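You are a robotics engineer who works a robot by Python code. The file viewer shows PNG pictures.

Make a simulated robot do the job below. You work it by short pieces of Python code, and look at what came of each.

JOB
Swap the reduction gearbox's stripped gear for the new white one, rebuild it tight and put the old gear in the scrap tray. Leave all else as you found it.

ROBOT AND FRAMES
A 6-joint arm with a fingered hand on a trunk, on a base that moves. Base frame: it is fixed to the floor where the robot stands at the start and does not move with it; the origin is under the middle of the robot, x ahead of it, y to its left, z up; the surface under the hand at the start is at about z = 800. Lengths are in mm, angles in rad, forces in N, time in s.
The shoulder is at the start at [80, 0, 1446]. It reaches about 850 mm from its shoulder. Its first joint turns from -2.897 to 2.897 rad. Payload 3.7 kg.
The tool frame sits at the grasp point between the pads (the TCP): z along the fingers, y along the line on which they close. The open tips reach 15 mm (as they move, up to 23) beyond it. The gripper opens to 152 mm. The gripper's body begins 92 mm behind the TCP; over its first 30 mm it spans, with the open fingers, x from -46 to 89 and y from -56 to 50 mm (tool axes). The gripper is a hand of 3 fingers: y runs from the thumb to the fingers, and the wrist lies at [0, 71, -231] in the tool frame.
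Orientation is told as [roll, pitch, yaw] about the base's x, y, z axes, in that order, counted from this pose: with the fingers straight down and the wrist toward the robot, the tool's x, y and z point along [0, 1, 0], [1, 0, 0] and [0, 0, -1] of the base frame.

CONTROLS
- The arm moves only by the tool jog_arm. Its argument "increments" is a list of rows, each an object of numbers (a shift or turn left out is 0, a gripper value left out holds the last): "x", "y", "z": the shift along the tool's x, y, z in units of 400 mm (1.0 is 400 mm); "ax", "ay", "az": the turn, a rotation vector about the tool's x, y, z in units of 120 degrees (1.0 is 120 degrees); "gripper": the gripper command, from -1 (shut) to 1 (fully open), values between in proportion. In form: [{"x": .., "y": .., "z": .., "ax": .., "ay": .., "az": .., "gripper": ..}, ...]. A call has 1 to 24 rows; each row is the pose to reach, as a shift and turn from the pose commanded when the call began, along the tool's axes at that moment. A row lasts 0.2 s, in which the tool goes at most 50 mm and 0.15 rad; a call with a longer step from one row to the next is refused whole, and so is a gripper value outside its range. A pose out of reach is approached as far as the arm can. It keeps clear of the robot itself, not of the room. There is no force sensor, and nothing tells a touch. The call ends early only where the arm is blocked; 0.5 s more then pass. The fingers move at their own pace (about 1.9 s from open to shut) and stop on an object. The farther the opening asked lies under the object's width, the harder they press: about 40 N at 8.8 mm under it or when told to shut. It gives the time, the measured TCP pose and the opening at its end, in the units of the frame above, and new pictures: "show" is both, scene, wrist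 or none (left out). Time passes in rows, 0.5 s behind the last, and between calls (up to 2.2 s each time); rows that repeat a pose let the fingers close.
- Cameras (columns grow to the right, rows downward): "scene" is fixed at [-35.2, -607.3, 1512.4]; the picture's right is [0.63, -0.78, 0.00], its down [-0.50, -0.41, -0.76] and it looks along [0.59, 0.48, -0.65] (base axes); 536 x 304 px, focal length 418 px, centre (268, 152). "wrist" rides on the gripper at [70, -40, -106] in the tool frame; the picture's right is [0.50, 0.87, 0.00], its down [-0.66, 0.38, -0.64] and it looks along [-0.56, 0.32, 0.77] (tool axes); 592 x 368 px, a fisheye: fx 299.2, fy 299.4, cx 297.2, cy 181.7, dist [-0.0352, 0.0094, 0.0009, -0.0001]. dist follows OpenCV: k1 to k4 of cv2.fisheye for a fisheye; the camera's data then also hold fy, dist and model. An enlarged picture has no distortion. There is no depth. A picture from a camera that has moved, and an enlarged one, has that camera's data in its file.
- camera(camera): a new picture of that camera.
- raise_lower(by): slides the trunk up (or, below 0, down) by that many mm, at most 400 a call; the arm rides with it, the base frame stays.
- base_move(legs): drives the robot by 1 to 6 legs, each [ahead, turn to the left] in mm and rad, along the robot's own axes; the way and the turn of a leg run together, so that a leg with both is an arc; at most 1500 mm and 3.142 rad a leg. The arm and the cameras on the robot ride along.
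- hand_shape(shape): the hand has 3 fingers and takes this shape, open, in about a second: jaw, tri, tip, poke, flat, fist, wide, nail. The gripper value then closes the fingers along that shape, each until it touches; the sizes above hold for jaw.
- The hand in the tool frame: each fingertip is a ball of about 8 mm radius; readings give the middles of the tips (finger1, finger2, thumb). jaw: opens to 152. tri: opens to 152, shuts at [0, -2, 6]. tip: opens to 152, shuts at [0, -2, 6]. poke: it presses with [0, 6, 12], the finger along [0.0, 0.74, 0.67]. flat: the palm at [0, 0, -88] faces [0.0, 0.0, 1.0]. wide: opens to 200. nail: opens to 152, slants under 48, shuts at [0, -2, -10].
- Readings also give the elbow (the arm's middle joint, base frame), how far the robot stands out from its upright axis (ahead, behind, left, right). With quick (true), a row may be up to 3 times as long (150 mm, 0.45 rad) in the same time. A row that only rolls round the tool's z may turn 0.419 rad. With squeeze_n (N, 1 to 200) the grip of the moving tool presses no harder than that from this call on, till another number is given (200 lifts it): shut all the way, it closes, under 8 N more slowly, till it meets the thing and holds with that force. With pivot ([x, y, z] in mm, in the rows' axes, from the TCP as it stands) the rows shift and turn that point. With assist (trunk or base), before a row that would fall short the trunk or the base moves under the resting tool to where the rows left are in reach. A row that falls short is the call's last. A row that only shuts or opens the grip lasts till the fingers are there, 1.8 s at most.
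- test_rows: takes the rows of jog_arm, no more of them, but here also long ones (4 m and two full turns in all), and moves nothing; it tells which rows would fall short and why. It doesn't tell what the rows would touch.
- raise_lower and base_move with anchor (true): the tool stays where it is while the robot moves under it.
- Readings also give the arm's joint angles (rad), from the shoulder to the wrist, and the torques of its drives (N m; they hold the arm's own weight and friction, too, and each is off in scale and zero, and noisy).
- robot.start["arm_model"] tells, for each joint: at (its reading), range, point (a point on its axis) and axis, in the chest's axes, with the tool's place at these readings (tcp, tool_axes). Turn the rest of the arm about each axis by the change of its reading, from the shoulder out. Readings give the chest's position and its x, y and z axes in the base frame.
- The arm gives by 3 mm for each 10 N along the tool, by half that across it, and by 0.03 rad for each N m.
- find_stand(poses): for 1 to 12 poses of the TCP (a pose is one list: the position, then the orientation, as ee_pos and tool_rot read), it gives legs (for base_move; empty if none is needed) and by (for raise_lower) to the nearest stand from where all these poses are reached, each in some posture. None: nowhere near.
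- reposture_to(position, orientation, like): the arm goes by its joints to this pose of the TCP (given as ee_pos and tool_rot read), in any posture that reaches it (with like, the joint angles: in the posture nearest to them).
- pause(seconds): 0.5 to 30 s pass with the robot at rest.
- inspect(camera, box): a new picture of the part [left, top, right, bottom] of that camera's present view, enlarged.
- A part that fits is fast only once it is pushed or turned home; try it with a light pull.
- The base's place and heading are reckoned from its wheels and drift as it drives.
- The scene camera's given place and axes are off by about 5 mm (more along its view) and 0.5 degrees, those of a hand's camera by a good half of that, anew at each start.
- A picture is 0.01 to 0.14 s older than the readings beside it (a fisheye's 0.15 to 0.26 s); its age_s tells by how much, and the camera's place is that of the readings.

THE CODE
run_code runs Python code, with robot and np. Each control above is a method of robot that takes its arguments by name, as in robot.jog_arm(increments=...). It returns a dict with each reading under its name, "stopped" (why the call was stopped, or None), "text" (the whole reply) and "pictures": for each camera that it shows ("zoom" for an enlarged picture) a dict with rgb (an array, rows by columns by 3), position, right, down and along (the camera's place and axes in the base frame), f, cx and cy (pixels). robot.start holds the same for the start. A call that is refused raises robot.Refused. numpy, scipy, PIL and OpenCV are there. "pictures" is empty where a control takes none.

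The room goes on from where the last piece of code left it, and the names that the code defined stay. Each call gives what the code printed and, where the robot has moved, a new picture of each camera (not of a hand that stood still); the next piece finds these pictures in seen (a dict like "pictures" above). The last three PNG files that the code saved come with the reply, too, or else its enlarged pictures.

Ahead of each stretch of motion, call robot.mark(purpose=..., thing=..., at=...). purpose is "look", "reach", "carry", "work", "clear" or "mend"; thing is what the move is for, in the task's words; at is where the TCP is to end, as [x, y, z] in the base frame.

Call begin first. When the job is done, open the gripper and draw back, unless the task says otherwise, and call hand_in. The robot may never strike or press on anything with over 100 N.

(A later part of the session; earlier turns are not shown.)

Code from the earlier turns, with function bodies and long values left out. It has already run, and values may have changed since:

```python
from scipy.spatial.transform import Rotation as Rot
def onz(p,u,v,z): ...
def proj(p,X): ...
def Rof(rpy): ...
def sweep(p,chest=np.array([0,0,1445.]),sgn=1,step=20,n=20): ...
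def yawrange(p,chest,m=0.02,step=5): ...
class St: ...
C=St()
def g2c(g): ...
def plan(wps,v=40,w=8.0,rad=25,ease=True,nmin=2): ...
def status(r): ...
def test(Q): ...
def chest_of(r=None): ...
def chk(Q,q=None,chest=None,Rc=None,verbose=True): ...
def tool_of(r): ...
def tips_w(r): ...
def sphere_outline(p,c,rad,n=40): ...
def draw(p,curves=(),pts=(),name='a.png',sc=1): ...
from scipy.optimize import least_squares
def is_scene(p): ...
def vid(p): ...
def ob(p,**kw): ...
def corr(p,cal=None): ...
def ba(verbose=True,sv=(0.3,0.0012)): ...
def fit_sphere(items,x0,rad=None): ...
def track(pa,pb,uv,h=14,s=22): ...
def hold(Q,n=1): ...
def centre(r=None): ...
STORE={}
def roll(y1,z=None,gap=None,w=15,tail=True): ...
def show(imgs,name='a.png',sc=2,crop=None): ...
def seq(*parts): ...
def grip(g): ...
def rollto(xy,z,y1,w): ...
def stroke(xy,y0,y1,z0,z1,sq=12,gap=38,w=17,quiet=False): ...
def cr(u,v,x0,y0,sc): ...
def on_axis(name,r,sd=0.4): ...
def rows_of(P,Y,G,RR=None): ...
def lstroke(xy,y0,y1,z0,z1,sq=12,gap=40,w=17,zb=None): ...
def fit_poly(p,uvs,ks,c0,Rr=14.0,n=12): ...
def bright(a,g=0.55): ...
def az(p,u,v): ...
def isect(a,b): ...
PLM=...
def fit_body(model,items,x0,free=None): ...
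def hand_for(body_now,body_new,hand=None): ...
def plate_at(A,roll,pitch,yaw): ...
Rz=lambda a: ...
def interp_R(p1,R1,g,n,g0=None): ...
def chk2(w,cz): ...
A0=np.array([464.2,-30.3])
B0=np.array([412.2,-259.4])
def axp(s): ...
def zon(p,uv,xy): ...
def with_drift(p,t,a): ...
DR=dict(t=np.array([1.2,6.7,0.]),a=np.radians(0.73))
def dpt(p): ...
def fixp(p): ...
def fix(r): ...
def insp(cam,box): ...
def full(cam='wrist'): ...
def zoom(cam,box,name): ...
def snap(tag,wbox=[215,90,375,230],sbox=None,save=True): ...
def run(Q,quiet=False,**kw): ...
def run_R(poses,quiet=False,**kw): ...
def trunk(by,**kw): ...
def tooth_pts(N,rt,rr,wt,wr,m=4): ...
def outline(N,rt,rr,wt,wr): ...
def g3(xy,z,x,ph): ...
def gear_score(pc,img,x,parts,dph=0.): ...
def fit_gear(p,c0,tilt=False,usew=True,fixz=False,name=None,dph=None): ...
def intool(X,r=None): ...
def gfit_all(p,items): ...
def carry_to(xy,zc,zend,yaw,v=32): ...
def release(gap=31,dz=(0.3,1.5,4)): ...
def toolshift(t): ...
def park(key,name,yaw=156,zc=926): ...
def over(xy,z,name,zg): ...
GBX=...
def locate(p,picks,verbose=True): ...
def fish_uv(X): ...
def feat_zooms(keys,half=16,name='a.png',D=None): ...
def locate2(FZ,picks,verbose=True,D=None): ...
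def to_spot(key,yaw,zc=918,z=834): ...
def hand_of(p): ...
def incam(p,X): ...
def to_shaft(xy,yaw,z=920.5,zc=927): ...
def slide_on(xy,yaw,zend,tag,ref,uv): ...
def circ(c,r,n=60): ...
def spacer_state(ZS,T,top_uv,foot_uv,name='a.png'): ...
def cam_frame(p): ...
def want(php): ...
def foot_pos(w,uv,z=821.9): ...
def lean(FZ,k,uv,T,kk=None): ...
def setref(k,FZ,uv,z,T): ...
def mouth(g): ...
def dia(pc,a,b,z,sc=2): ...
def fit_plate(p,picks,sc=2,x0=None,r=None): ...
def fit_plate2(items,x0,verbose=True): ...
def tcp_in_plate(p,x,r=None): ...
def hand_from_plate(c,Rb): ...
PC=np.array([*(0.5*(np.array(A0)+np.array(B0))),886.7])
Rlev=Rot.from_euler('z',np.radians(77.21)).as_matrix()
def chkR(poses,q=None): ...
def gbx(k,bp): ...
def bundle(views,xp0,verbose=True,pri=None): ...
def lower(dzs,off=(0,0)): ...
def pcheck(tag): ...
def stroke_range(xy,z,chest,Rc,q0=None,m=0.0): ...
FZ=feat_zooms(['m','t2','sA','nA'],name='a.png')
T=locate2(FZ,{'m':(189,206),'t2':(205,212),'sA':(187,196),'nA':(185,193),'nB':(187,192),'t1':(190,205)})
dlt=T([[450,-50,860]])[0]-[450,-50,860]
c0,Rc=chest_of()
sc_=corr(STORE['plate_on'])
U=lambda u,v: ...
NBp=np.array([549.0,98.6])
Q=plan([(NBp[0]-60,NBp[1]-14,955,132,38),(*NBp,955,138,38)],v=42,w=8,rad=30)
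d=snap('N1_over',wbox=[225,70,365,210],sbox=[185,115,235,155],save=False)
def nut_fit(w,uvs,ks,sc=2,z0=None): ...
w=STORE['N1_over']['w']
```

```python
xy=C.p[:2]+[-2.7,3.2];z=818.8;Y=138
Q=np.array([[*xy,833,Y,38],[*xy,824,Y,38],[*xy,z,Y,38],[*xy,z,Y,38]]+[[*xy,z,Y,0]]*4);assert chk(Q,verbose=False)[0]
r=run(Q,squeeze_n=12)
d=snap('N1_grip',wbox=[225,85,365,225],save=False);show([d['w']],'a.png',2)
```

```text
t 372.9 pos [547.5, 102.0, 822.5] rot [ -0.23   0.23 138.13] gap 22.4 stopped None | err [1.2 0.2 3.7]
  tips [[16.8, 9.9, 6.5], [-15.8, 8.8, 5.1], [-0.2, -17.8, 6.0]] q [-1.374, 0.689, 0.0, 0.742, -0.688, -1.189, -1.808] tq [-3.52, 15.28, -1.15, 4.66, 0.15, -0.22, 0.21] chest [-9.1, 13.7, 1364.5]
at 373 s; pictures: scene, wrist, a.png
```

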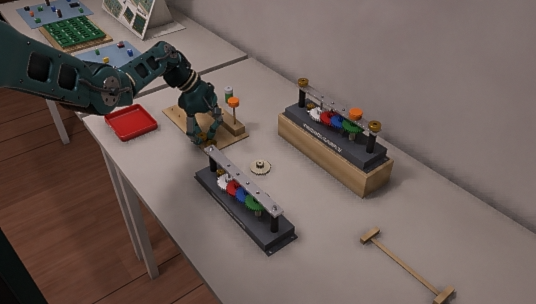

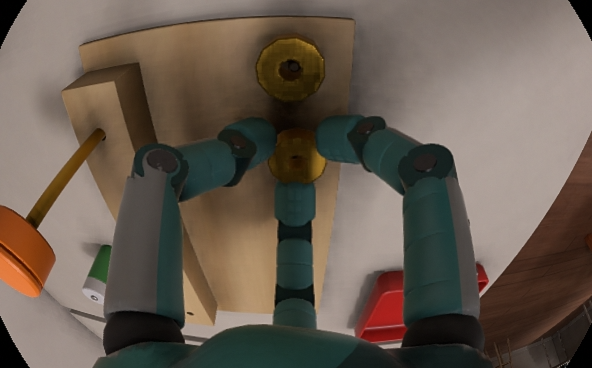

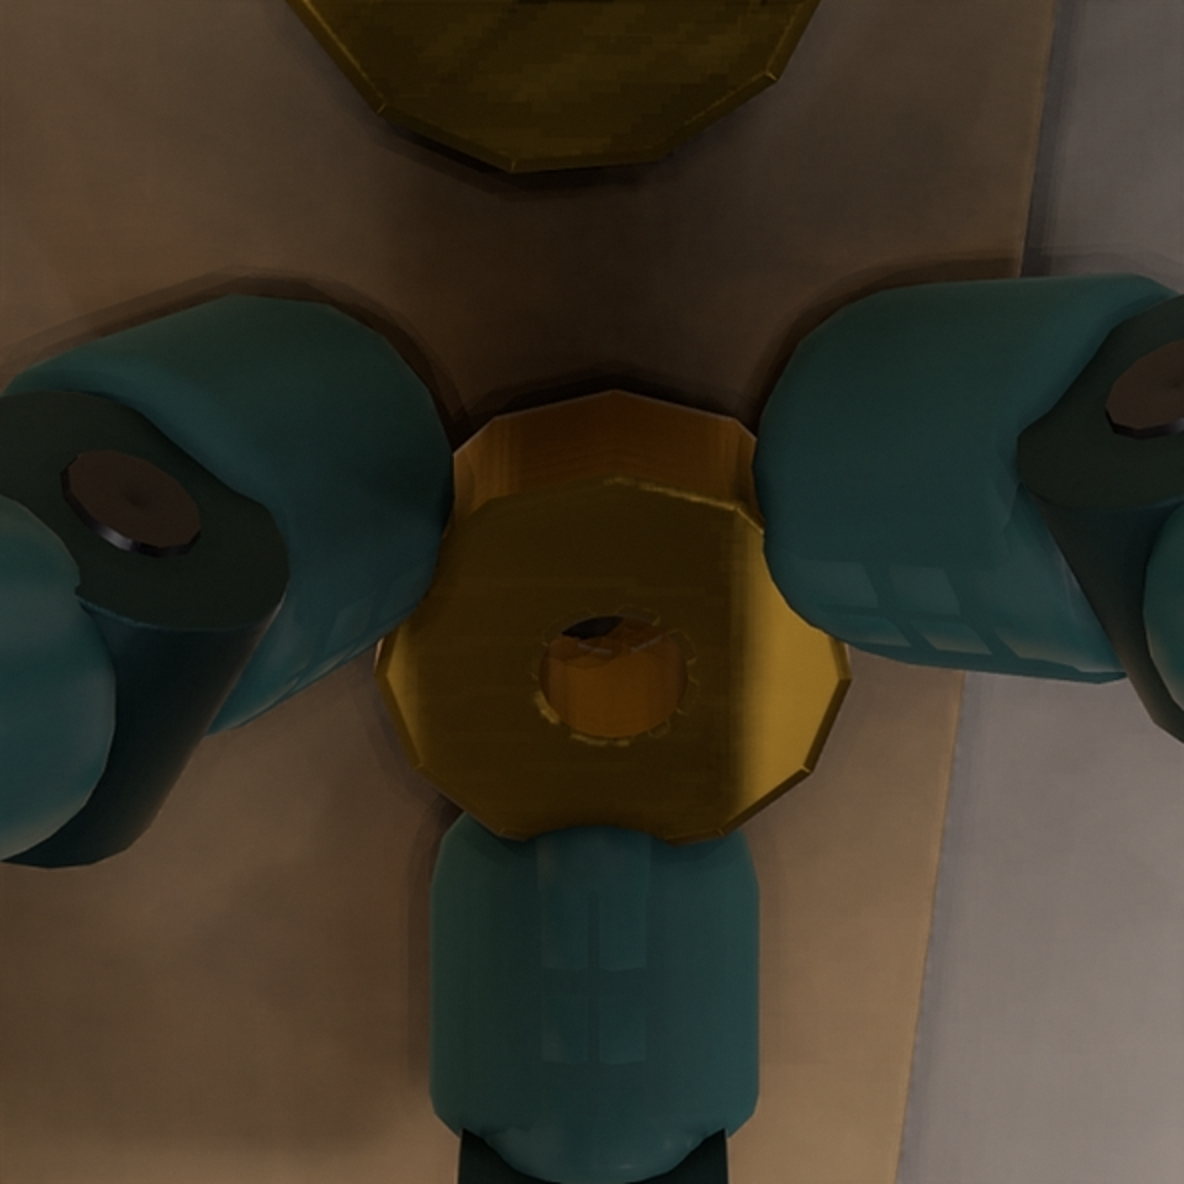

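```python
robot.mark(purpose='carry',thing='thumb nut to its stud',at=[*B0,910])
r=trunk(112)
tB=np.array(B0)+[-2.0,1.5]
Q=hold(plan([(tB[0]+10,tB[1]+26,930,138.5,0),(*tB,920,138.5,0)],v=42,w=8,rad=14),2);assert chk(Q,verbose=False)[0]
r=run(Q)
d=snap('N1_overstud',wbox=[215,60,375,220],sbox=[250,180,300,225],save=False);show([d['w']],'a.png',2);show([d['s']],'b.png',2)
```

```text
t 374.8 pos [546.4, 103.4, 933.1] rot [ -0.11   0.11 138.13] gap 21.7 stopped None | err [0.1 1.6 2.3]
  tips [[16.8, 9.9, 6.5], [-16.2, 9.7, 6.0], [-1.1, -18.5, 5.8]] q [-1.374, 0.689, 0.0, 0.738, -0.686, -1.189, -1.808] tq [-2.6, 15.96, -1.33, 5.7, -0.42, 0.19, 0.3] chest [-8.9, 14.1, 1476.2]
t 377.9 pos [408.4, -257.7, 922.9] rot [ -0.17   0.17 138.53] gap 21.7 stopped None | err [-1.8  0.2  2.9]
  tips [[16.8, 9.9, 6.5], [-16.2, 9.7, 6.0], [-1.1, -18.5, 5.8]] q [-0.492, 0.171, 0.0, 1.555, -0.187, -1.049, -2.847] tq [-2.76, 10.54, -1.34, 6.13, -0.02, 0.54, 0.26] chest [-9.3, 13.6, 1476.2]
at 378 s; pictures: scene, wrist, a.png, b.png
```

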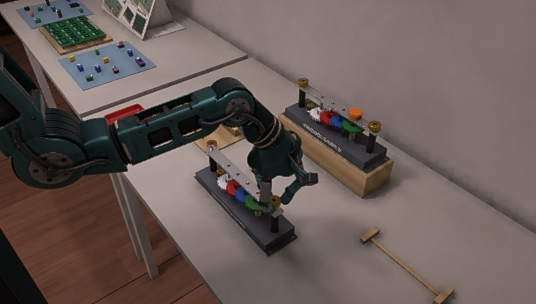

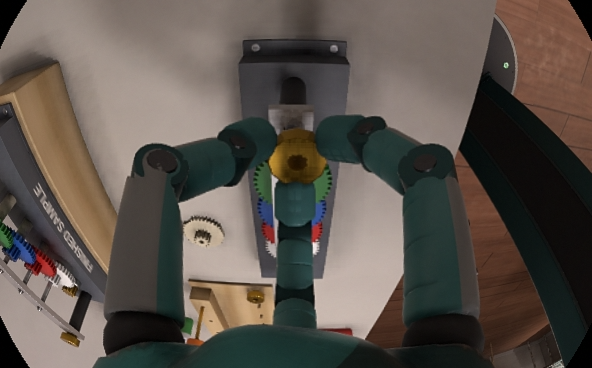

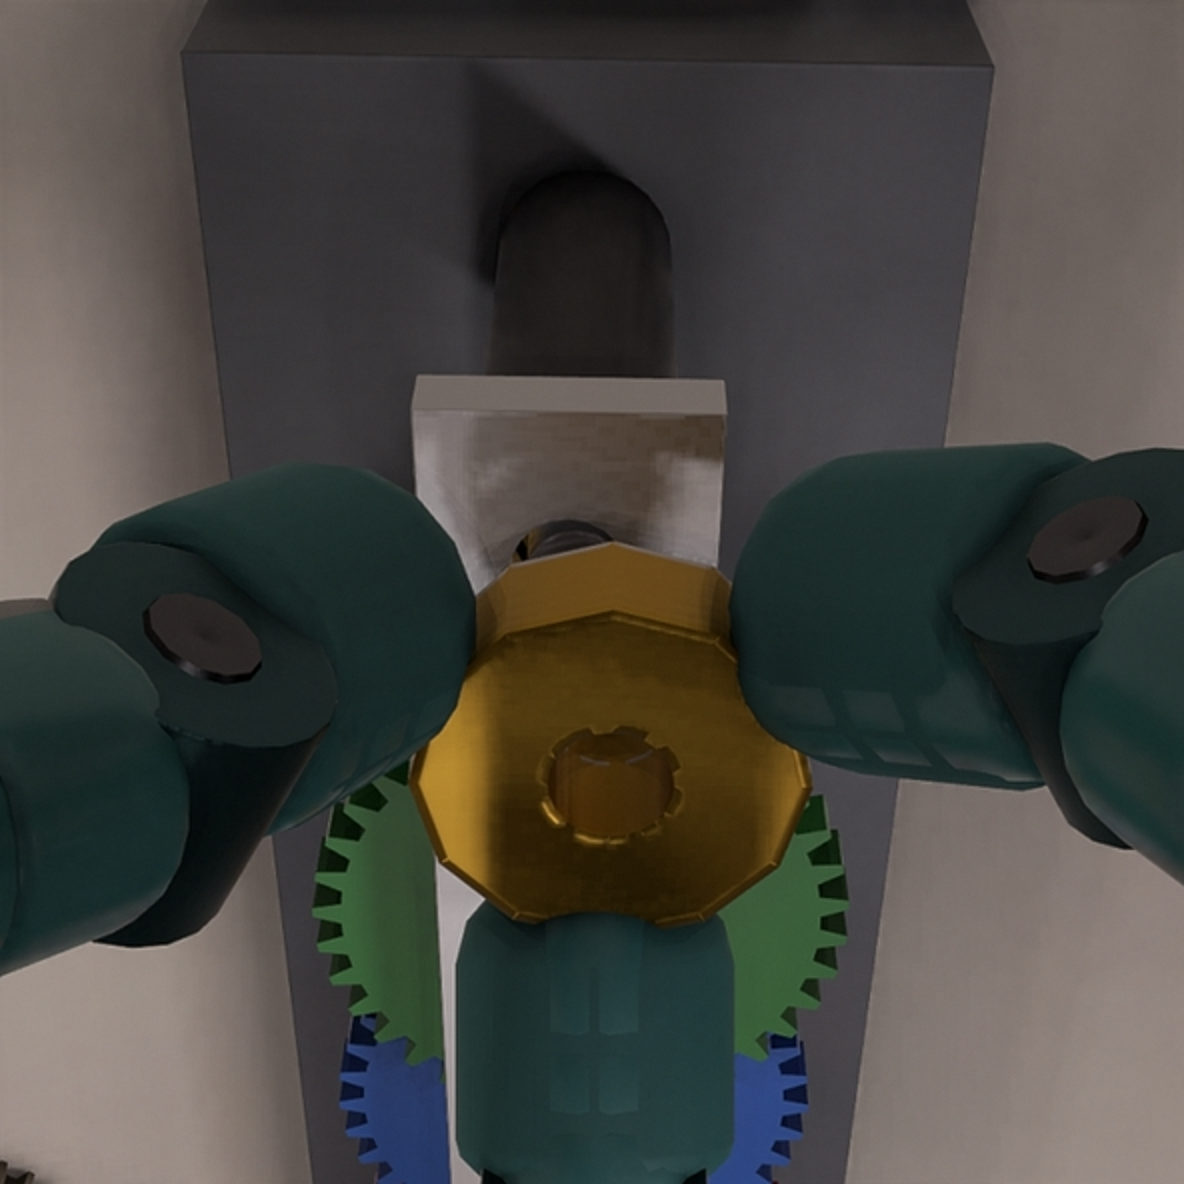

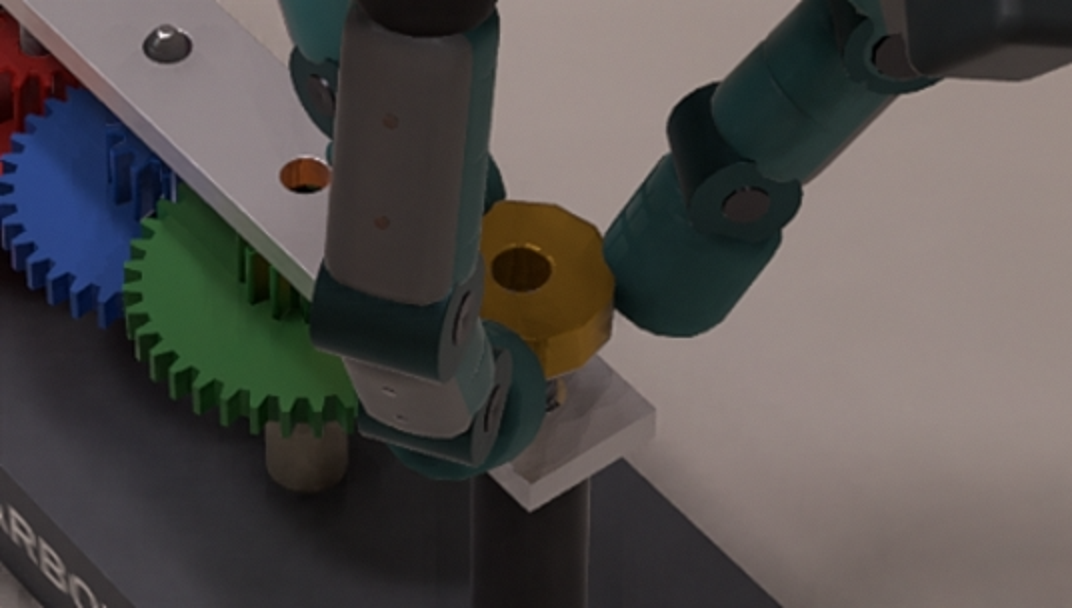

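```python
BP=(40.0,137.1,822.1,0.04,0.37)
for k in ('bA1','bA2','bB1','bB2'): GBX[k]=tuple(gbx(k,BP))
GBX['cBn']=tuple(PC+Rlev@np.array(PLM['cBn'])+[0.3,-0.5,0]);GBX['cBf']=tuple(PC+Rlev@np.array(PLM['cBf'])+[0.3,-0.5,0])
FZ=feat_zooms(['bA1','bA2'],name='c.png')
w=STORE['N1_overstud']['w'];W2=dict(w);W2['s']=2.
for k in ('bB1','bB2','cBn','cBf'): FZ[k]=W2
o=nut_fit(w,[(612,612),(716,636),(812,787),(779,868),(704,921),(514,920),(441,864),(409,781)],[0,1,3,4,5,7,8,9])
sc_=corr(STORE['N1_overstud']['s'])
for z in (915,916,917): print(z,onz(sc_,521/2-.25,268/2-.25,z)-np.r_[B0,0])
```

```text
nut [ 408.23 -254.76  914.64] normal [ 0.01 -0.03  1.  ] phase 18.6 rms 0.67 in hand [-0.05  2.48  6.14]
915 [ -2.45  -0.05 915.  ]
916 [ -3.19  -0.63 916.  ]
917 [ -3.94  -1.21 917.  ]
at 378 s; pictures: c.png
```

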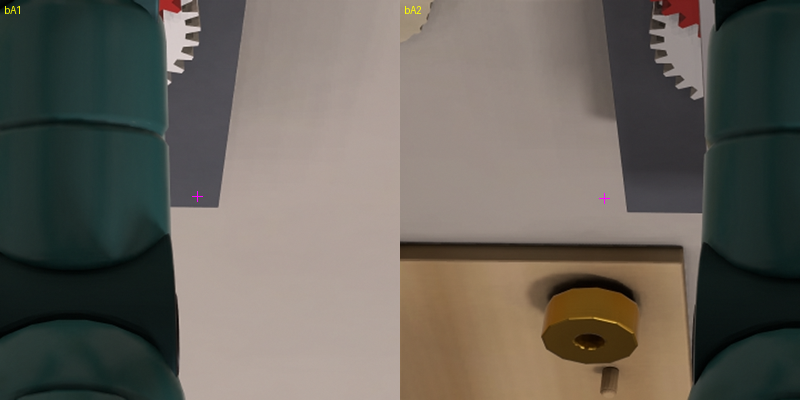

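```python
def locate3(FZ,picks,verbose=True,D=None,pr=(5,5,3,.004,.004,.015)):
    D=D or GBX;ks=list(picks);X=np.array([D[k] for k in ks],float);PC_=[corr(FZ[k]) for k in ks];c=PC_[0]['position']
    U=[(np.array(picks[k],float)+.5)/FZ[k]['s']-.5 for k in ks]
    def T(x,X): return Rot.from_rotvec(x[3:]).apply(X-c)+c+x[:3]
    def res(x):
        Y=T(x,X);return np.r_[np.concatenate([(proj(p,Y[i:i+1])[0]-U[i])/(p['f']*0.001) for i,p in enumerate(PC_)]),x/np.array(pr)]
    s=least_squares(res,np.zeros(6),x_scale=[1,1,1,.003,.003,.003])
    if verbose: print('shift',s.x[:3].round(2),'rot',np.degrees(s.x[3:]).round(2),'res mrad',np.round(s.fun[:2*len(X)],1))
    return lambda Y:T(s.x,np.array(Y,float))
T=locate3(FZ,{'bA1':(218,207),'bA2':(227,212),'bB2':(183,51),'bB1':(994,66)})
print('nut - stud',o[0]-T([GBX['sB']])[0],'stud seen',T([GBX['sB']])[0]-GBX['sB'])
print('plate corners',lean(FZ,'cBn',(727,414),T),lean(FZ,'cBf',(412,410),T))
pc=corr(w);print(proj(pc,T([[*B0,886.7]]))*2)
```

```text
shift [-0.57  2.4  -0.56] rot [ 0.29 -0.05  0.73] res mrad [ 0.2 -0.2 -0.3 -0.3 -0.5  0.2  0.5  0. ]
nut - stud [-2.51  1.31 19.39] stud seen [-1.46  3.33 -0.14]
plate corners [0.49 0.71 0.  ] [0.37 0.83 0.  ]
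[[576.74 566.58]]
at 378 s; pictures: none, as the robot has not moved
```

```python
p=C.p.copy();xy=p[:2]+[2.7,-0.8]
r=run(np.array([[*xy,p[2]-1.5,C.yaw,0],[*xy,p[2]-4.2,C.yaw,0],[*xy,p[2]-4.2,C.yaw,0],[*xy,p[2]-4.2,C.yaw,0]]))
d=snap('N1_low',wbox=[215,60,375,220],sbox=[250,180,300,225],save=False);show([d['w']],'a.png',2);show([d['s']],'b.png',2)
w0=STORE['N1_overstud']['w'];w=d['w'];W2=dict(w);W2['s']=2.
pk={}
for k,uv in (('bB2',(183,51)),('bB1',(994,66)),('cBn',(727,414)),('cBf',(412,410))):
    q,m=track(w0,w,np.array(uv)/2-.25,h=10,s=24);pk[k]=(q+.25)*2;print(k,pk[k],m)
FZ=feat_zooms(['bA1','bA2'],name='c.png')
for k in pk: FZ[k]=W2
```

```text
t 379.2 pos [413.3, -257.3, 918.5] rot [ -0.17   0.17 138.53] gap 21.7 stopped None | err [0.4 1.4 2.7]
  tips [[16.8, 9.9, 6.5], [-16.2, 9.7, 6.0], [-1.1, -18.5, 5.8]] q [-0.497, 0.178, 0.0, 1.532, -0.192, -1.033, -2.84] tq [-2.5, 10.17, -1.15, 5.94, -0.04, 0.47, 0.28] chest [-9.1, 13.8, 1476.2]
bB2 [208.66  58.66] 0.97712123
bB1 [1030.31   79.93] 0.9909795
cBn [769.35 437.13] 0.9728676
cBf [448.48 441.07] 0.97027194
at 379 s; pictures: scene, wrist, a.png, b.png, c.png
```

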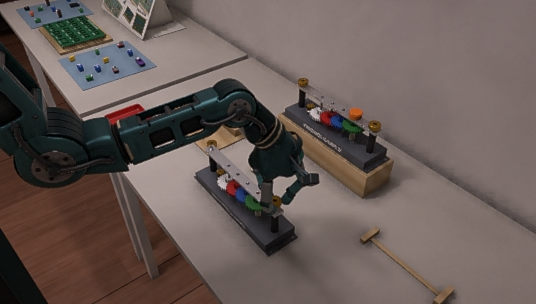

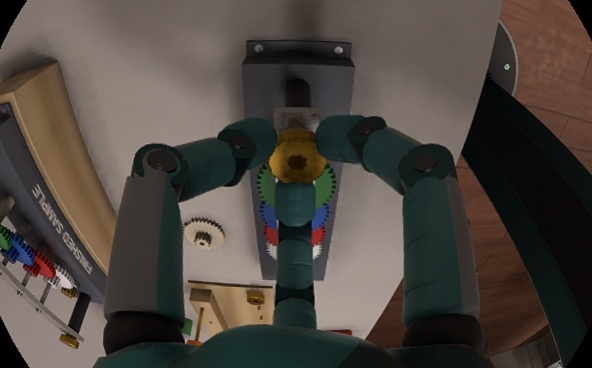

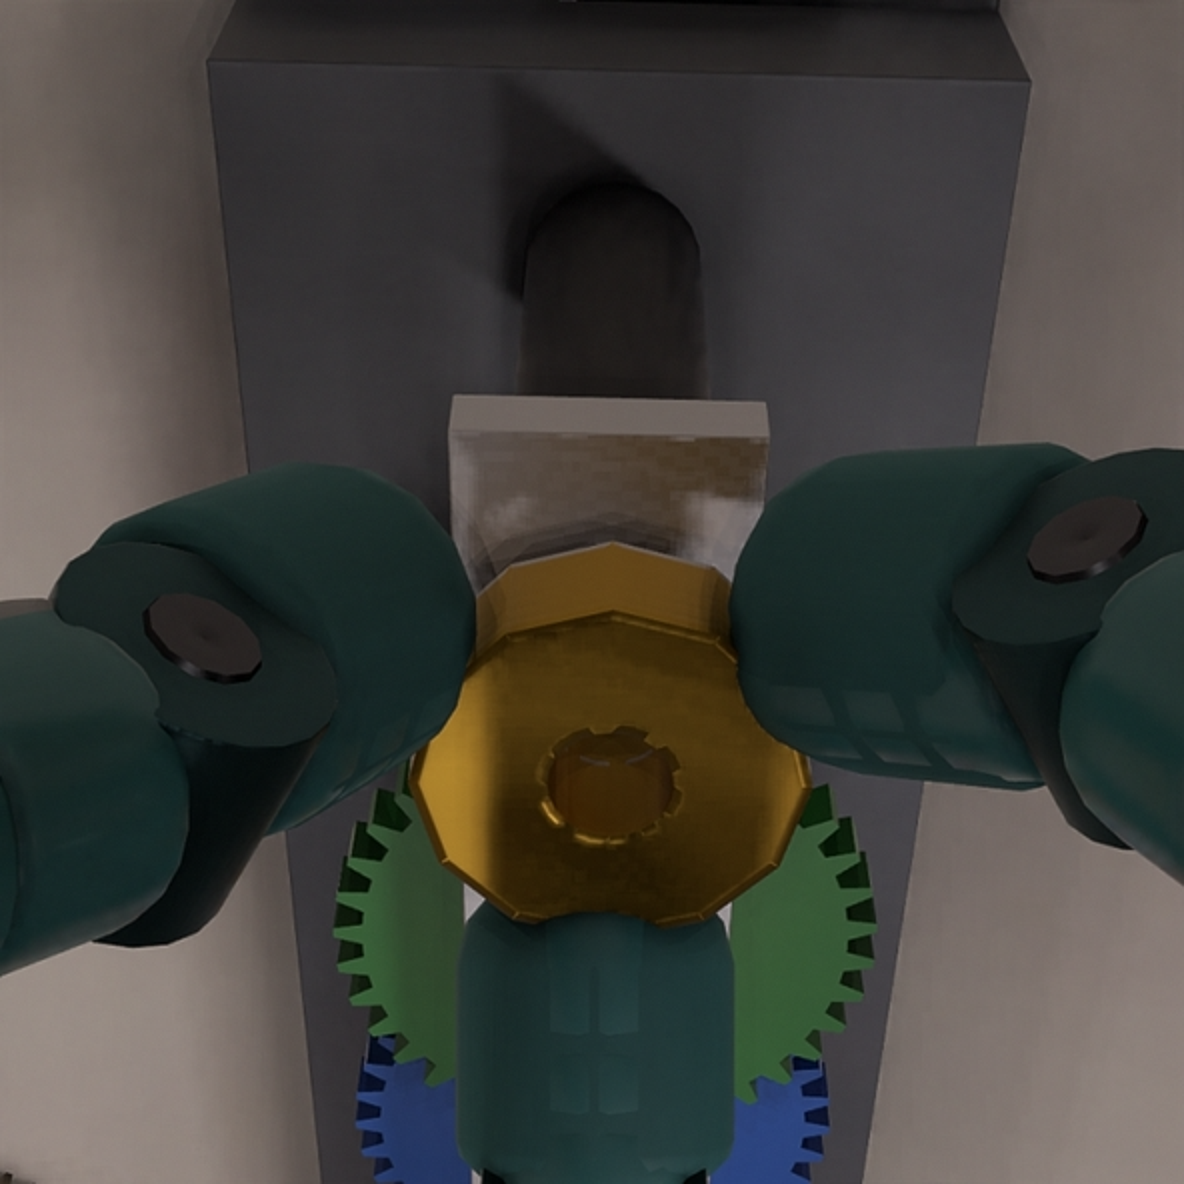

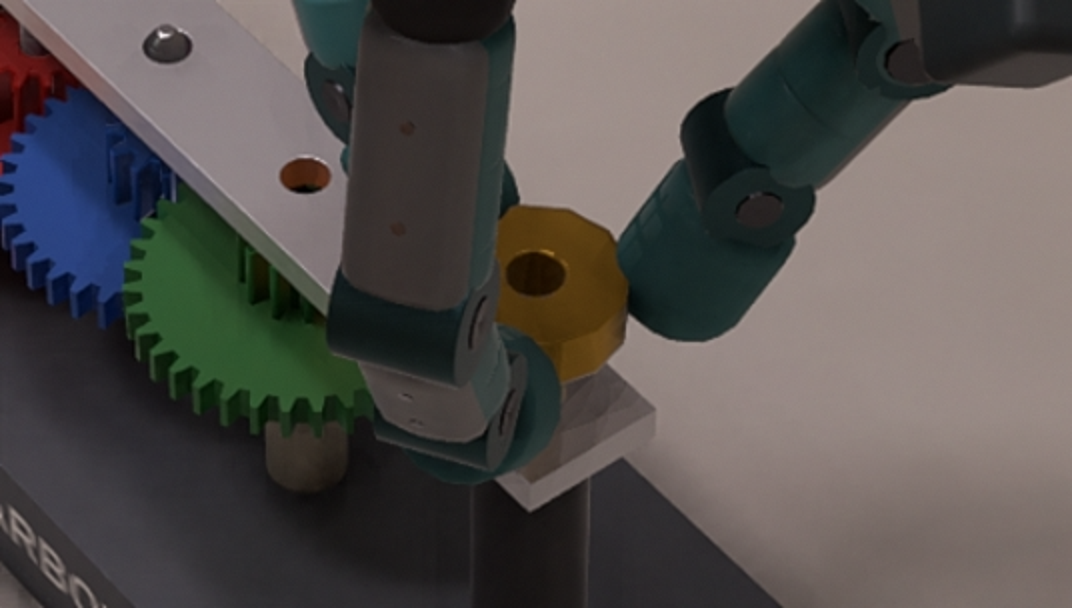

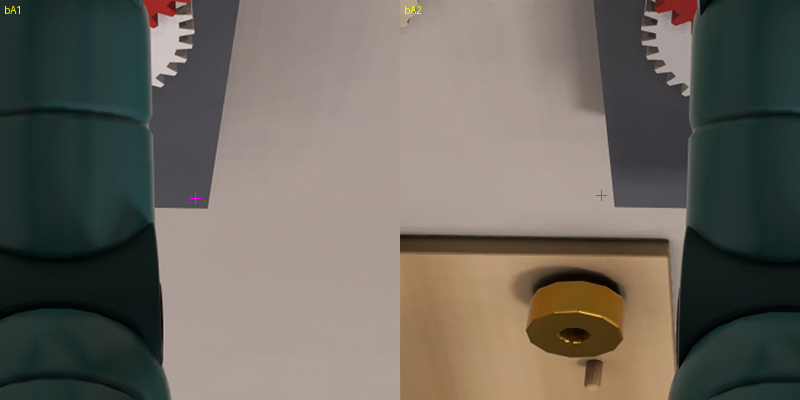

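```python
T=locate3(FZ,{'bA1':(208,208),'bA2':(215,206),'bB2':tuple(pk['bB2']),'bB1':tuple(pk['bB1'])})
o=nut_fit(w,[(612,612),(716,636),(812,787),(779,868),(704,921),(514,920),(441,864),(409,781)],[0,1,3,4,5,7,8,9])
print('nut - stud',o[0]-T([GBX['sB']])[0],'stud seen',T([GBX['sB']])[0]-GBX['sB'])
sc_=corr(STORE['N1_low']['s']);print(onz(sc_,536/2-.25,273/2-.25,911)-np.r_[B0,0])
def xyR(y): return Rof([0,0,np.radians(y)])
def turn_rows(axis,off,y0,y1,z0,z1,gap,w=17):
    n=max(2,int(np.ceil(abs(y1-y0)/w))+1);wt=np.ones(n)
    if n>=4: wt[0]=0.6;wt[-1]=0.4
    u=np.cumsum(wt)/wt.sum();out=[]
    for t in u:
        y=y0+(y1-y0)*t;out.append([*(np.array(axis)-(xyR(y)@np.r_[off,0])[:2]),z0+(z1-z0)*t,y,gap])
    return np.array(out)
axB=C.p[:2]+(xyR(C.yaw)@np.array([0,2.2,0]))[:2];print(axB)
Q=turn_rows(axB,(0,2.2),C.yaw,-195,908.5,907.3,0,w=16);print(len(Q))
ok,q=chk(Q,verbose=True)
test(np.vstack([[[*C.p[:2],908.5,C.yaw,0]],Q]))
```

```text
shift [-0.71  1.6  -0.1 ] rot [ 0.24 -0.03  0.35] res mrad [ 0.1 -0.2 -0.2 -0.2 -0.3  0.2  0.4 -0. ]
nut [ 411.27 -256.35  911.78] normal [ 0.   -0.03  1.  ] phase 18.6 rms 0.67 in hand [-0.1   2.24  6.2 ]
nut - stud [ 0.19  0.8  16.13] stud seen [-1.13  2.25  0.25]
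[  1.13  -0.05 911.  ]
[ 411.25 -257.24]
22
[ 412.64 -258.95  908.47  128.97    0.  ] [-0.53  0.2   1.47 -0.34 -1.05 -2.61] OK
[ 412.12 -259.27  908.41  113.09    0.  ] [-0.57  0.23  1.43 -0.51 -1.17 -2.28] OK
[ 411.53 -259.42  908.35   97.21    0.  ] [-0.6   0.28  1.35 -0.63 -1.32 -1.99] OK
[ 410.92 -259.42  908.29   81.33    0.  ] [-0.61  0.34  1.26 -0.69 -1.47 -1.74] OK
[ 410.34 -259.24  908.24   65.45    0.  ] [-0.62  0.4   1.16 -0.7  -1.62 -1.5 ] OK
[ 409.83 -258.92  908.18   49.57    0.  ] [-0.61  0.47  1.04 -0.66 -1.75 -1.26] OK
[ 409.42 -258.46  908.12   33.69    0.  ] [-0.59  0.54  0.92 -0.58 -1.86 -1.01] OK
[ 409.16 -257.91  908.07   17.8     0.  ] [-0.56  0.61  0.79 -0.46 -1.93 -0.76] OK
[ 409.05 -257.32  908.01    1.92    0.  ] [-0.53  0.67  0.67 -0.32 -1.97 -0.49] OK
[ 409.12 -256.71  907.95  -13.96    0.  ] [-0.49  0.72  0.58 -0.16 -1.98 -0.23] OK
[ 409.34 -256.15  907.89  -29.84    0.  ] [-0.45  0.73  0.55  0.01 -1.98  0.02] OK
[ 409.72 -255.67  907.84  -45.72    0.  ] [-0.42  0.71  0.59  0.18 -1.98  0.27] OK
[ 410.21 -255.31  907.78  -61.6     0.  ] [-0.38  0.67  0.69  0.34 -1.97  0.53] OK
[ 410.78 -255.09  907.72  -77.48    0.  ] [-0.35  0.6   0.81  0.48 -1.92  0.79] OK
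[ 411.38 -255.05  907.67  -93.36    0.  ] [-0.32  0.54  0.93  0.59 -1.84  1.04] OK
[ 411.98 -255.17  907.61 -109.24    0.  ] [-0.3   0.46  1.05  0.67 -1.73  1.29] OK
[ 412.52 -255.44  907.55 -125.12    0.  ] [-0.29  0.39  1.17  0.7  -1.6   1.53] OK
[ 412.96 -255.86  907.49 -141.      0.  ] [-0.3   0.33  1.27  0.68 -1.45  1.77] OK
[ 413.28 -256.38  907.44 -156.89    0.  ] [-0.32  0.27  1.36  0.62 -1.29  2.03] OK
[ 413.43 -256.97  907.38 -172.77    0.  ] [-0.35  0.22  1.43  0.49 -1.15  2.32] OK
[ 413.43 -257.57  907.32 -188.65    0.  ] [-0.39  0.19  1.47  0.31 -1.03  2.65] OK
[ 413.38 -257.81  907.3  -195.      0.  ] [-0.41  0.18  1.48  0.22 -1.    2.8 ] OK
every row is in reach
fingertips at the last pose, as now bent (base frame): [[396.0, -280.0, 903.0], [406.0, -249.0, 903.0], [429.0, -272.0, 903.0]]
at 379 s; pictures: scene, wrist
```

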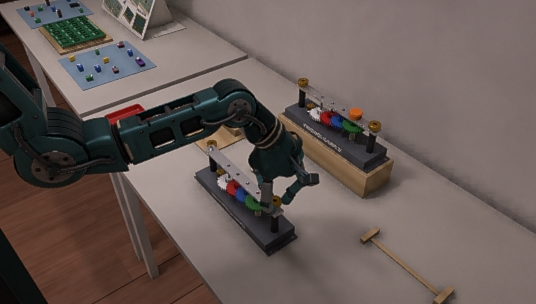

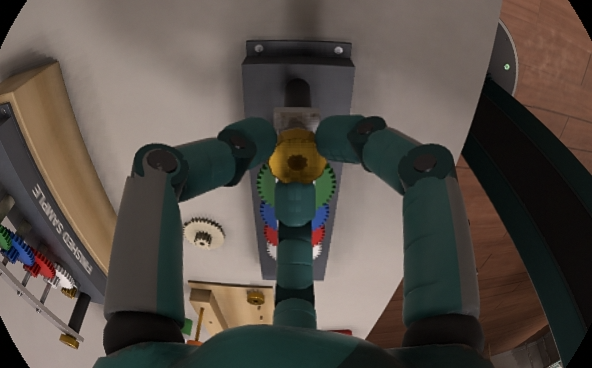

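```python
p=C.p.copy();xy=p[:2]+[-0.1,-0.4]
robot.mark(purpose='work',thing='thumb nut',at=[*xy,907.8])
r=run(np.array([[*xy,p[2]-dz,C.yaw,0] for dz in (2,4,6,8,8,8)]))
d=snap('N1_on',wbox=[215,60,375,220],sbox=[250,180,300,225],save=False);show([STORE['N1_low']['w'],d['w']],'a.png',1.5);show([d['s']],'b.png',2)
w0=STORE['N1_low']['w'];w=d['w'];W2=dict(w);W2['s']=2.
pk2={}
for k,uv in pk.items():
    q,m=track(w0,w,np.array(uv)/2-.25,h=10,s=30);pk2[k]=(q+.25)*2;print(k,pk2[k],m)
print(track(w0,w,(306,393),h=50,s=10))
FZ=feat_zooms(['bA1','bA2'],name='c.png')
for k in pk: FZ[k]=W2
```

```text
t 380.9 pos [411.8, -257.5, 910.9] rot [ -0.17   0.17 138.53] gap 21.9 stopped None | err [-1.   1.6  3.1]
  tips [[16.8, 9.9, 6.5], [-16.2, 9.7, 6.0], [-0.4, -17.9, 5.3]] q [-0.497, 0.178, 0.0, 1.503, -0.195, -1.005, -2.833] tq [-2.66, 10.02, -1.31, 5.95, -0.08, 0.57, 0.24] chest [-9.4, 14.1, 1476.2]
bB2 [194.96  81.32] 0.97644234
bB1 [1042.68  102.45] 0.9872215
cBn [775.06 477.84] 0.90239894
cBf [441.96 469.45] 0.9493047
(array([306.69, 394.25]), np.float32(0.8580045))
at 381 s; pictures: scene, wrist, a.png, b.png, c.png
```

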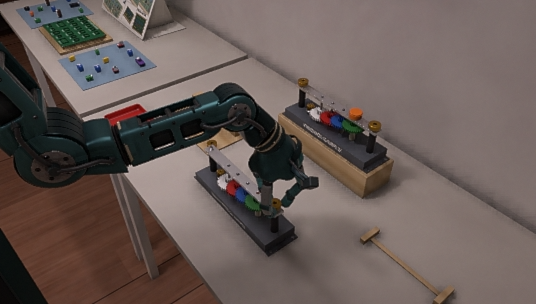

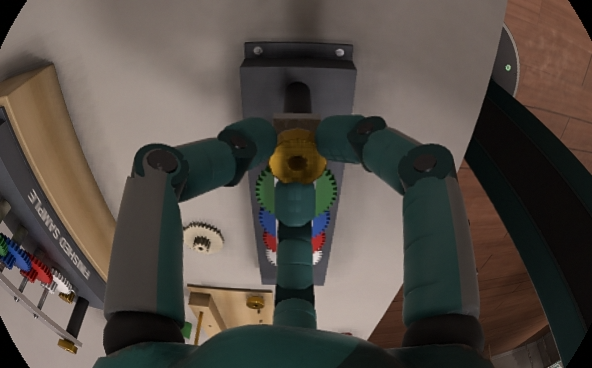

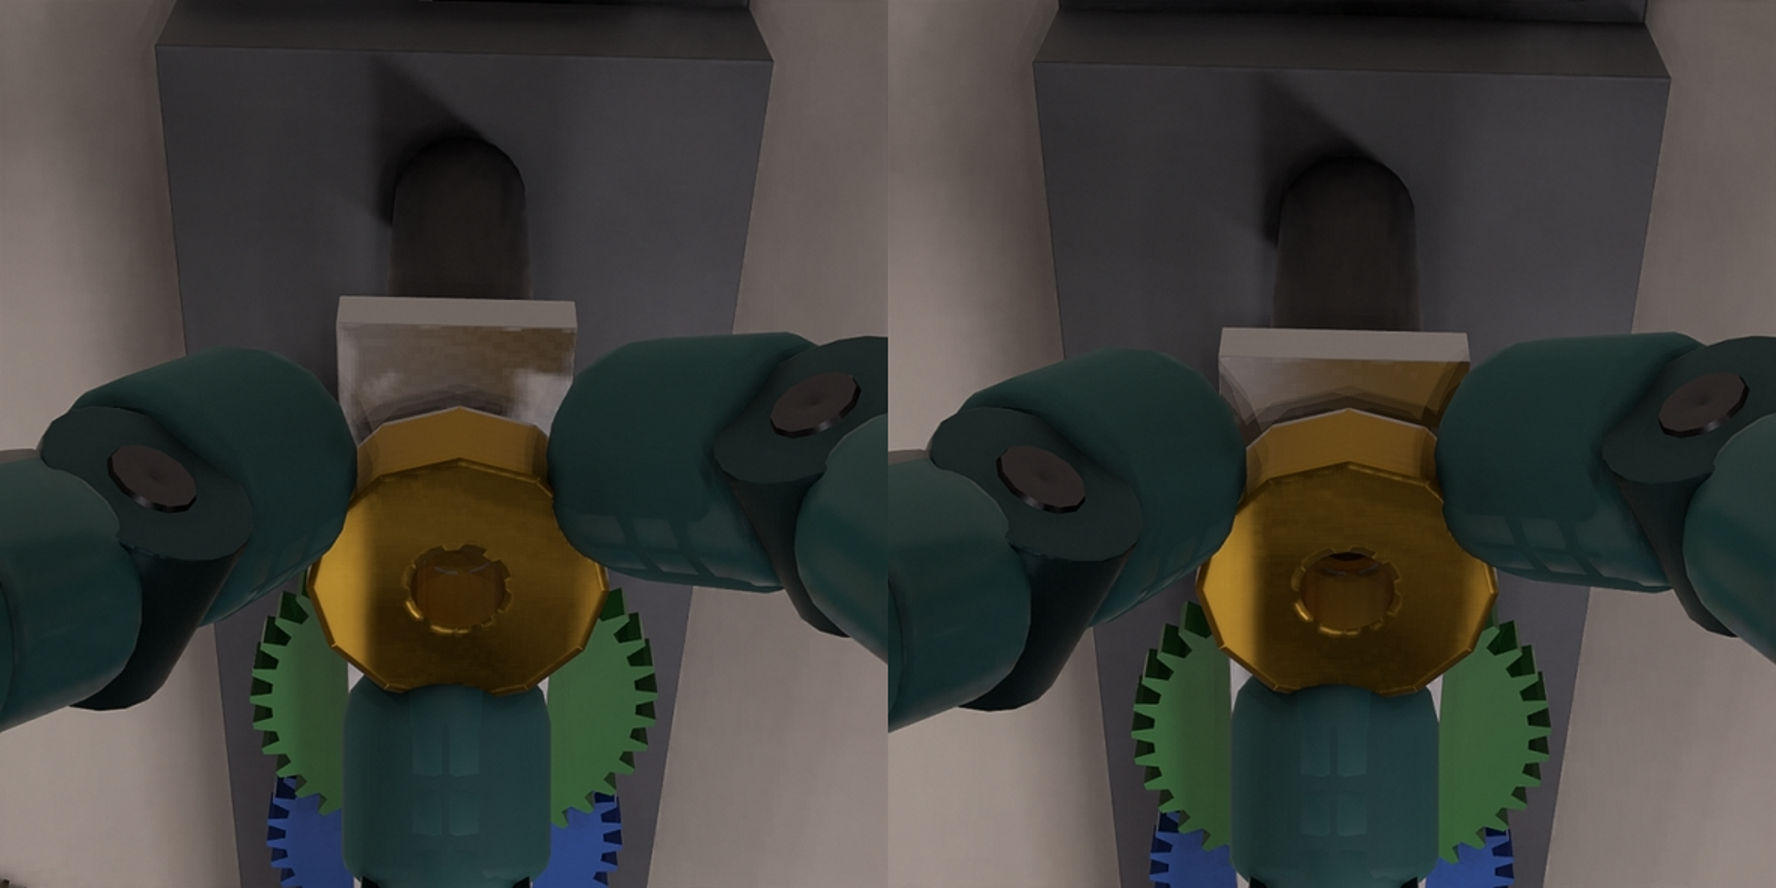

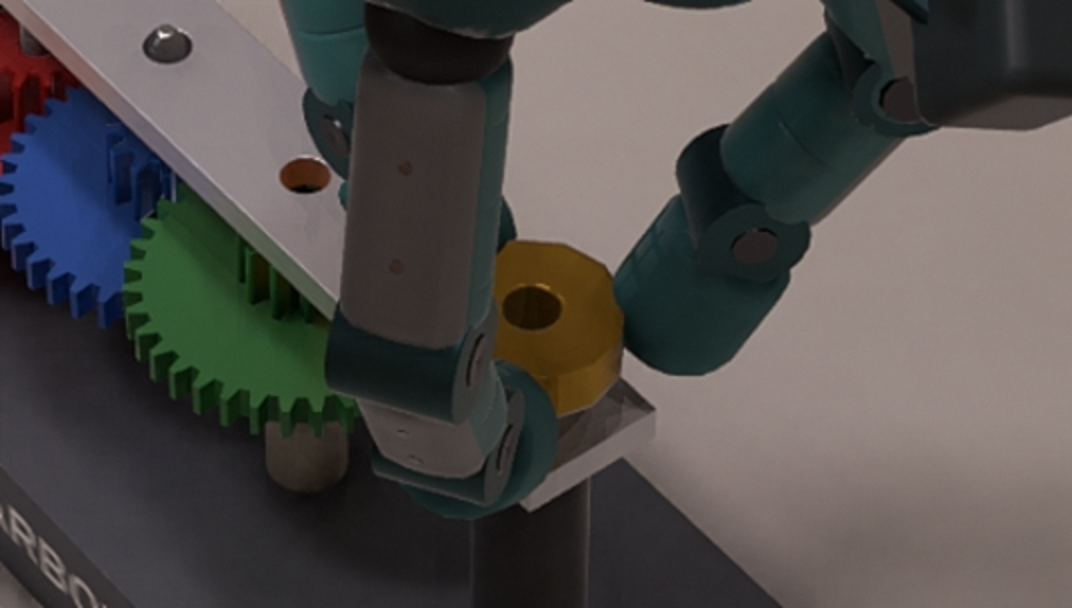

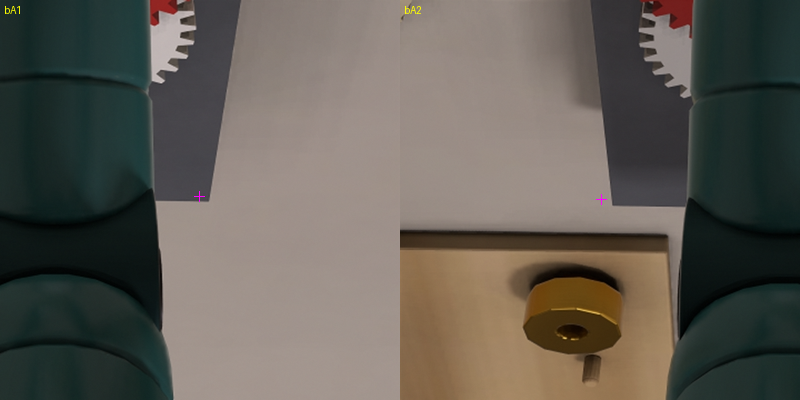

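```python
axB=C.p[:2]+(xyR(C.yaw)@np.array([0,2.2,0]))[:2];print(axB)
Q=turn_rows(axB,(0,2.2),C.yaw,-29,907.0,905.9,0,w=15)
r=run(Q)
d=snap('N1_half',wbox=[215,60,375,220],sbox=[250,180,300,225],save=False);show([STORE['N1_on']['w'],d['w']],'a.png',1.5);show([d['s']],'b.png',2)
```

```text
[ 411.15 -257.64]
t 384.0 pos [409.1, -256.6, 908.4] rot [ -0.23   0.17 -29.18] gap 22.4 stopped None | err [-0.13 -0.02  2.5 ]
  tips [[16.8, 9.9, 6.5], [-17.1, 10.0, 4.0], [-0.4, -17.9, 5.3]] q [-0.456, 0.731, 0.0, 0.562, 0.002, -1.991, 0.009] tq [-2.09, 12.39, -1.46, 3.29, 0.12, -0.95, 0.18] chest [-8.7, 13.9, 1476.2]
at 384 s; pictures: scene, wrist, a.png, b.png
```

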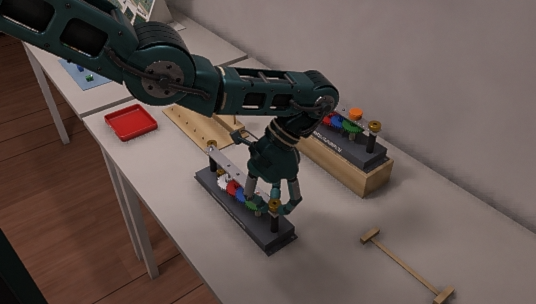

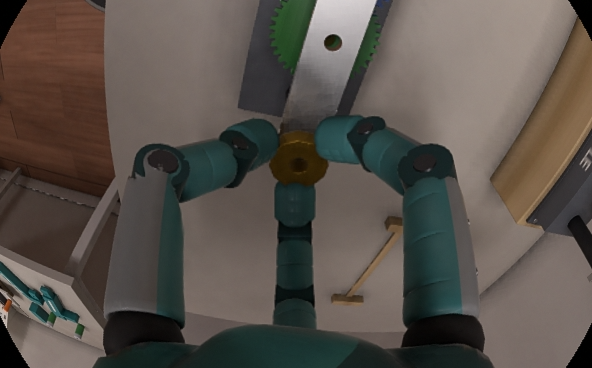

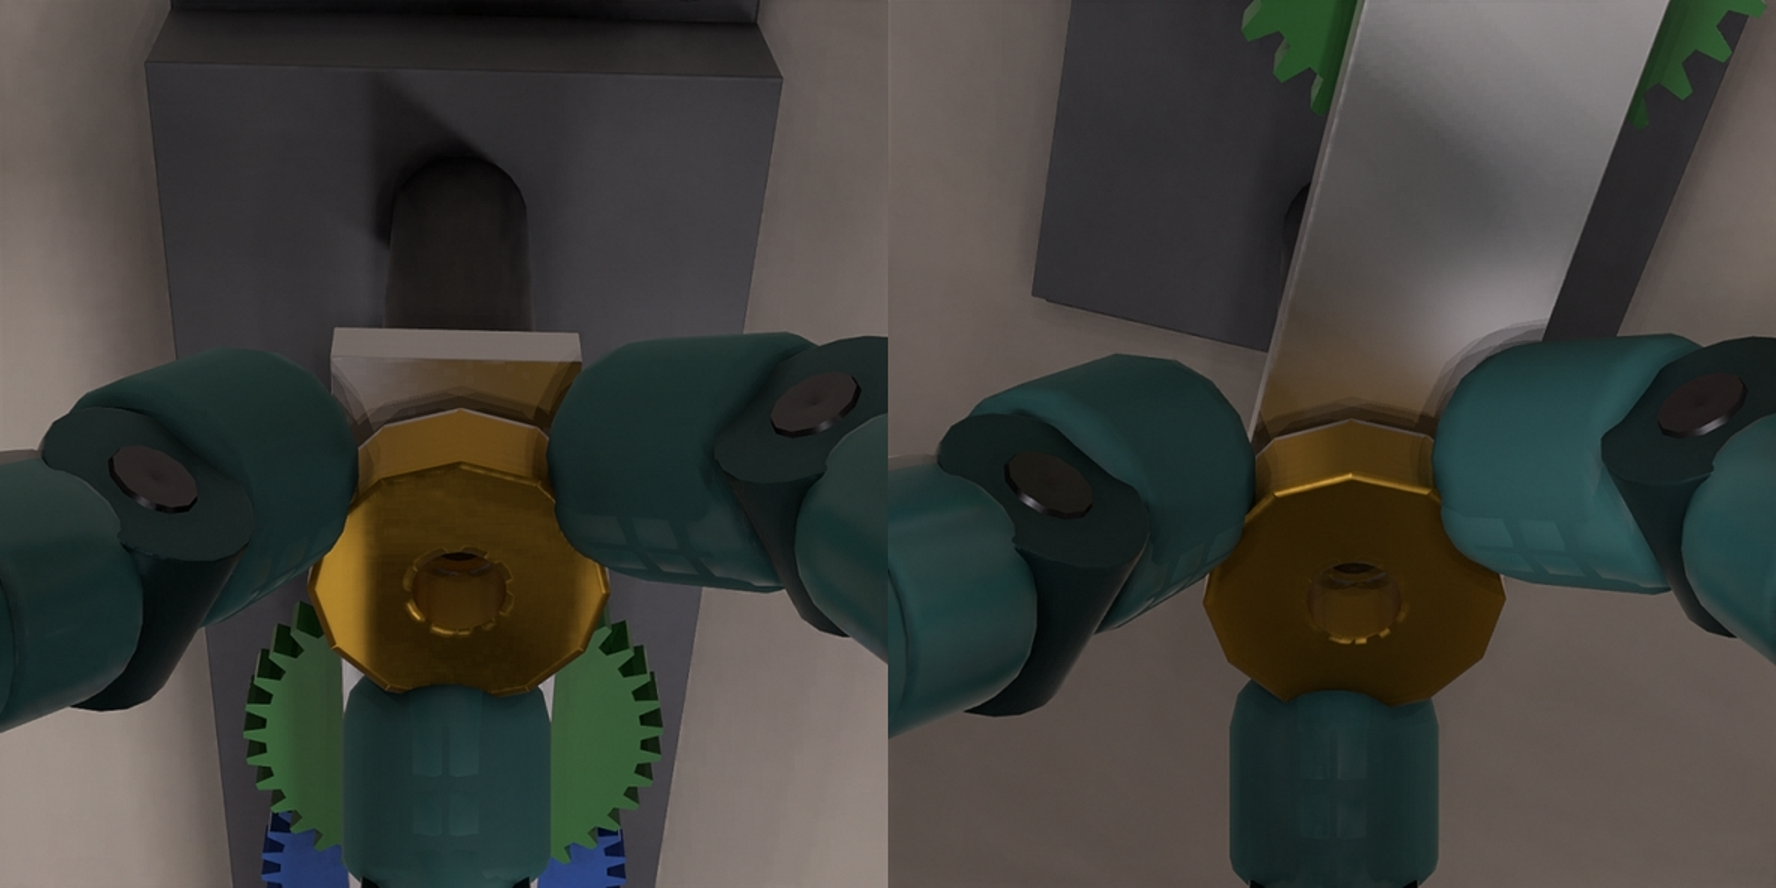

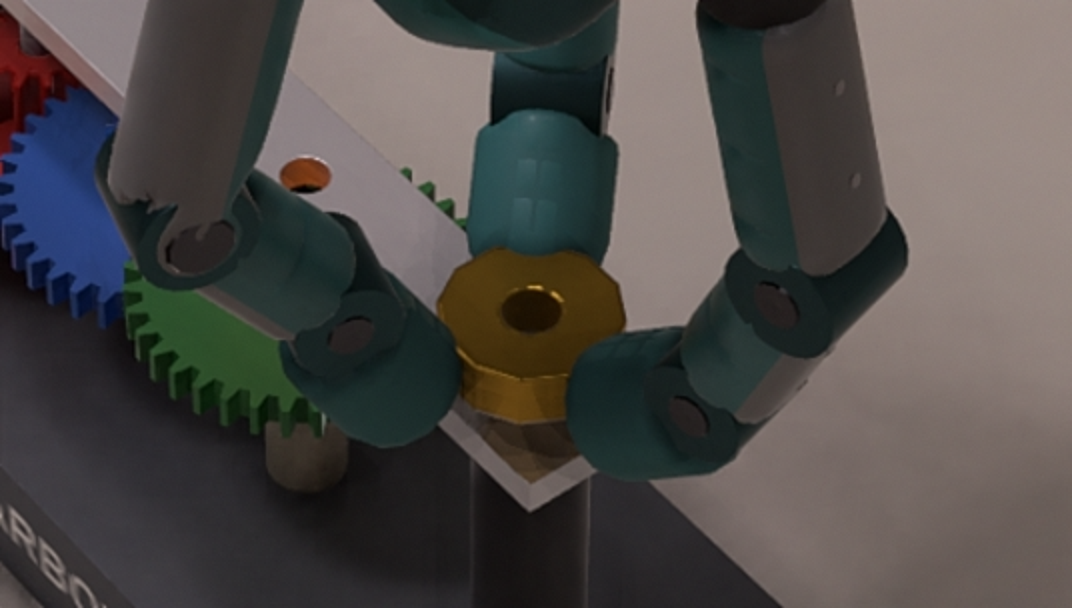

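```python
Q=turn_rows(axB,(0,2.2),C.yaw,-195,905.9,905.5,0,w=16)
r=run(Q)
d=snap('N1_s1',wbox=[215,60,375,220],sbox=[250,180,300,225],save=False);show([STORE['N1_half']['w'],d['w']],'a.png',1.5);show([d['s']],'b.png',2)
```

```text
t 386.9 pos [413.9, -256.8, 909.1] rot [ -0.06   0.29 165.  ] gap 22.4 stopped None | err [0.62 1.41 3.6 ]
  tips [[16.8, 9.9, 6.5], [-16.1, 8.4, 4.7], [0.0, -17.0, 6.2]] q [-0.41, 0.182, 0.0, 1.491, 0.218, -1.002, 2.805] tq [-3.14, 7.55, -1.36, 4.71, 0.36, 0.05, 0.44] chest [-10.5, 14.4, 1475.4]
at 387 s; pictures: scene, wrist, a.png, b.png
```

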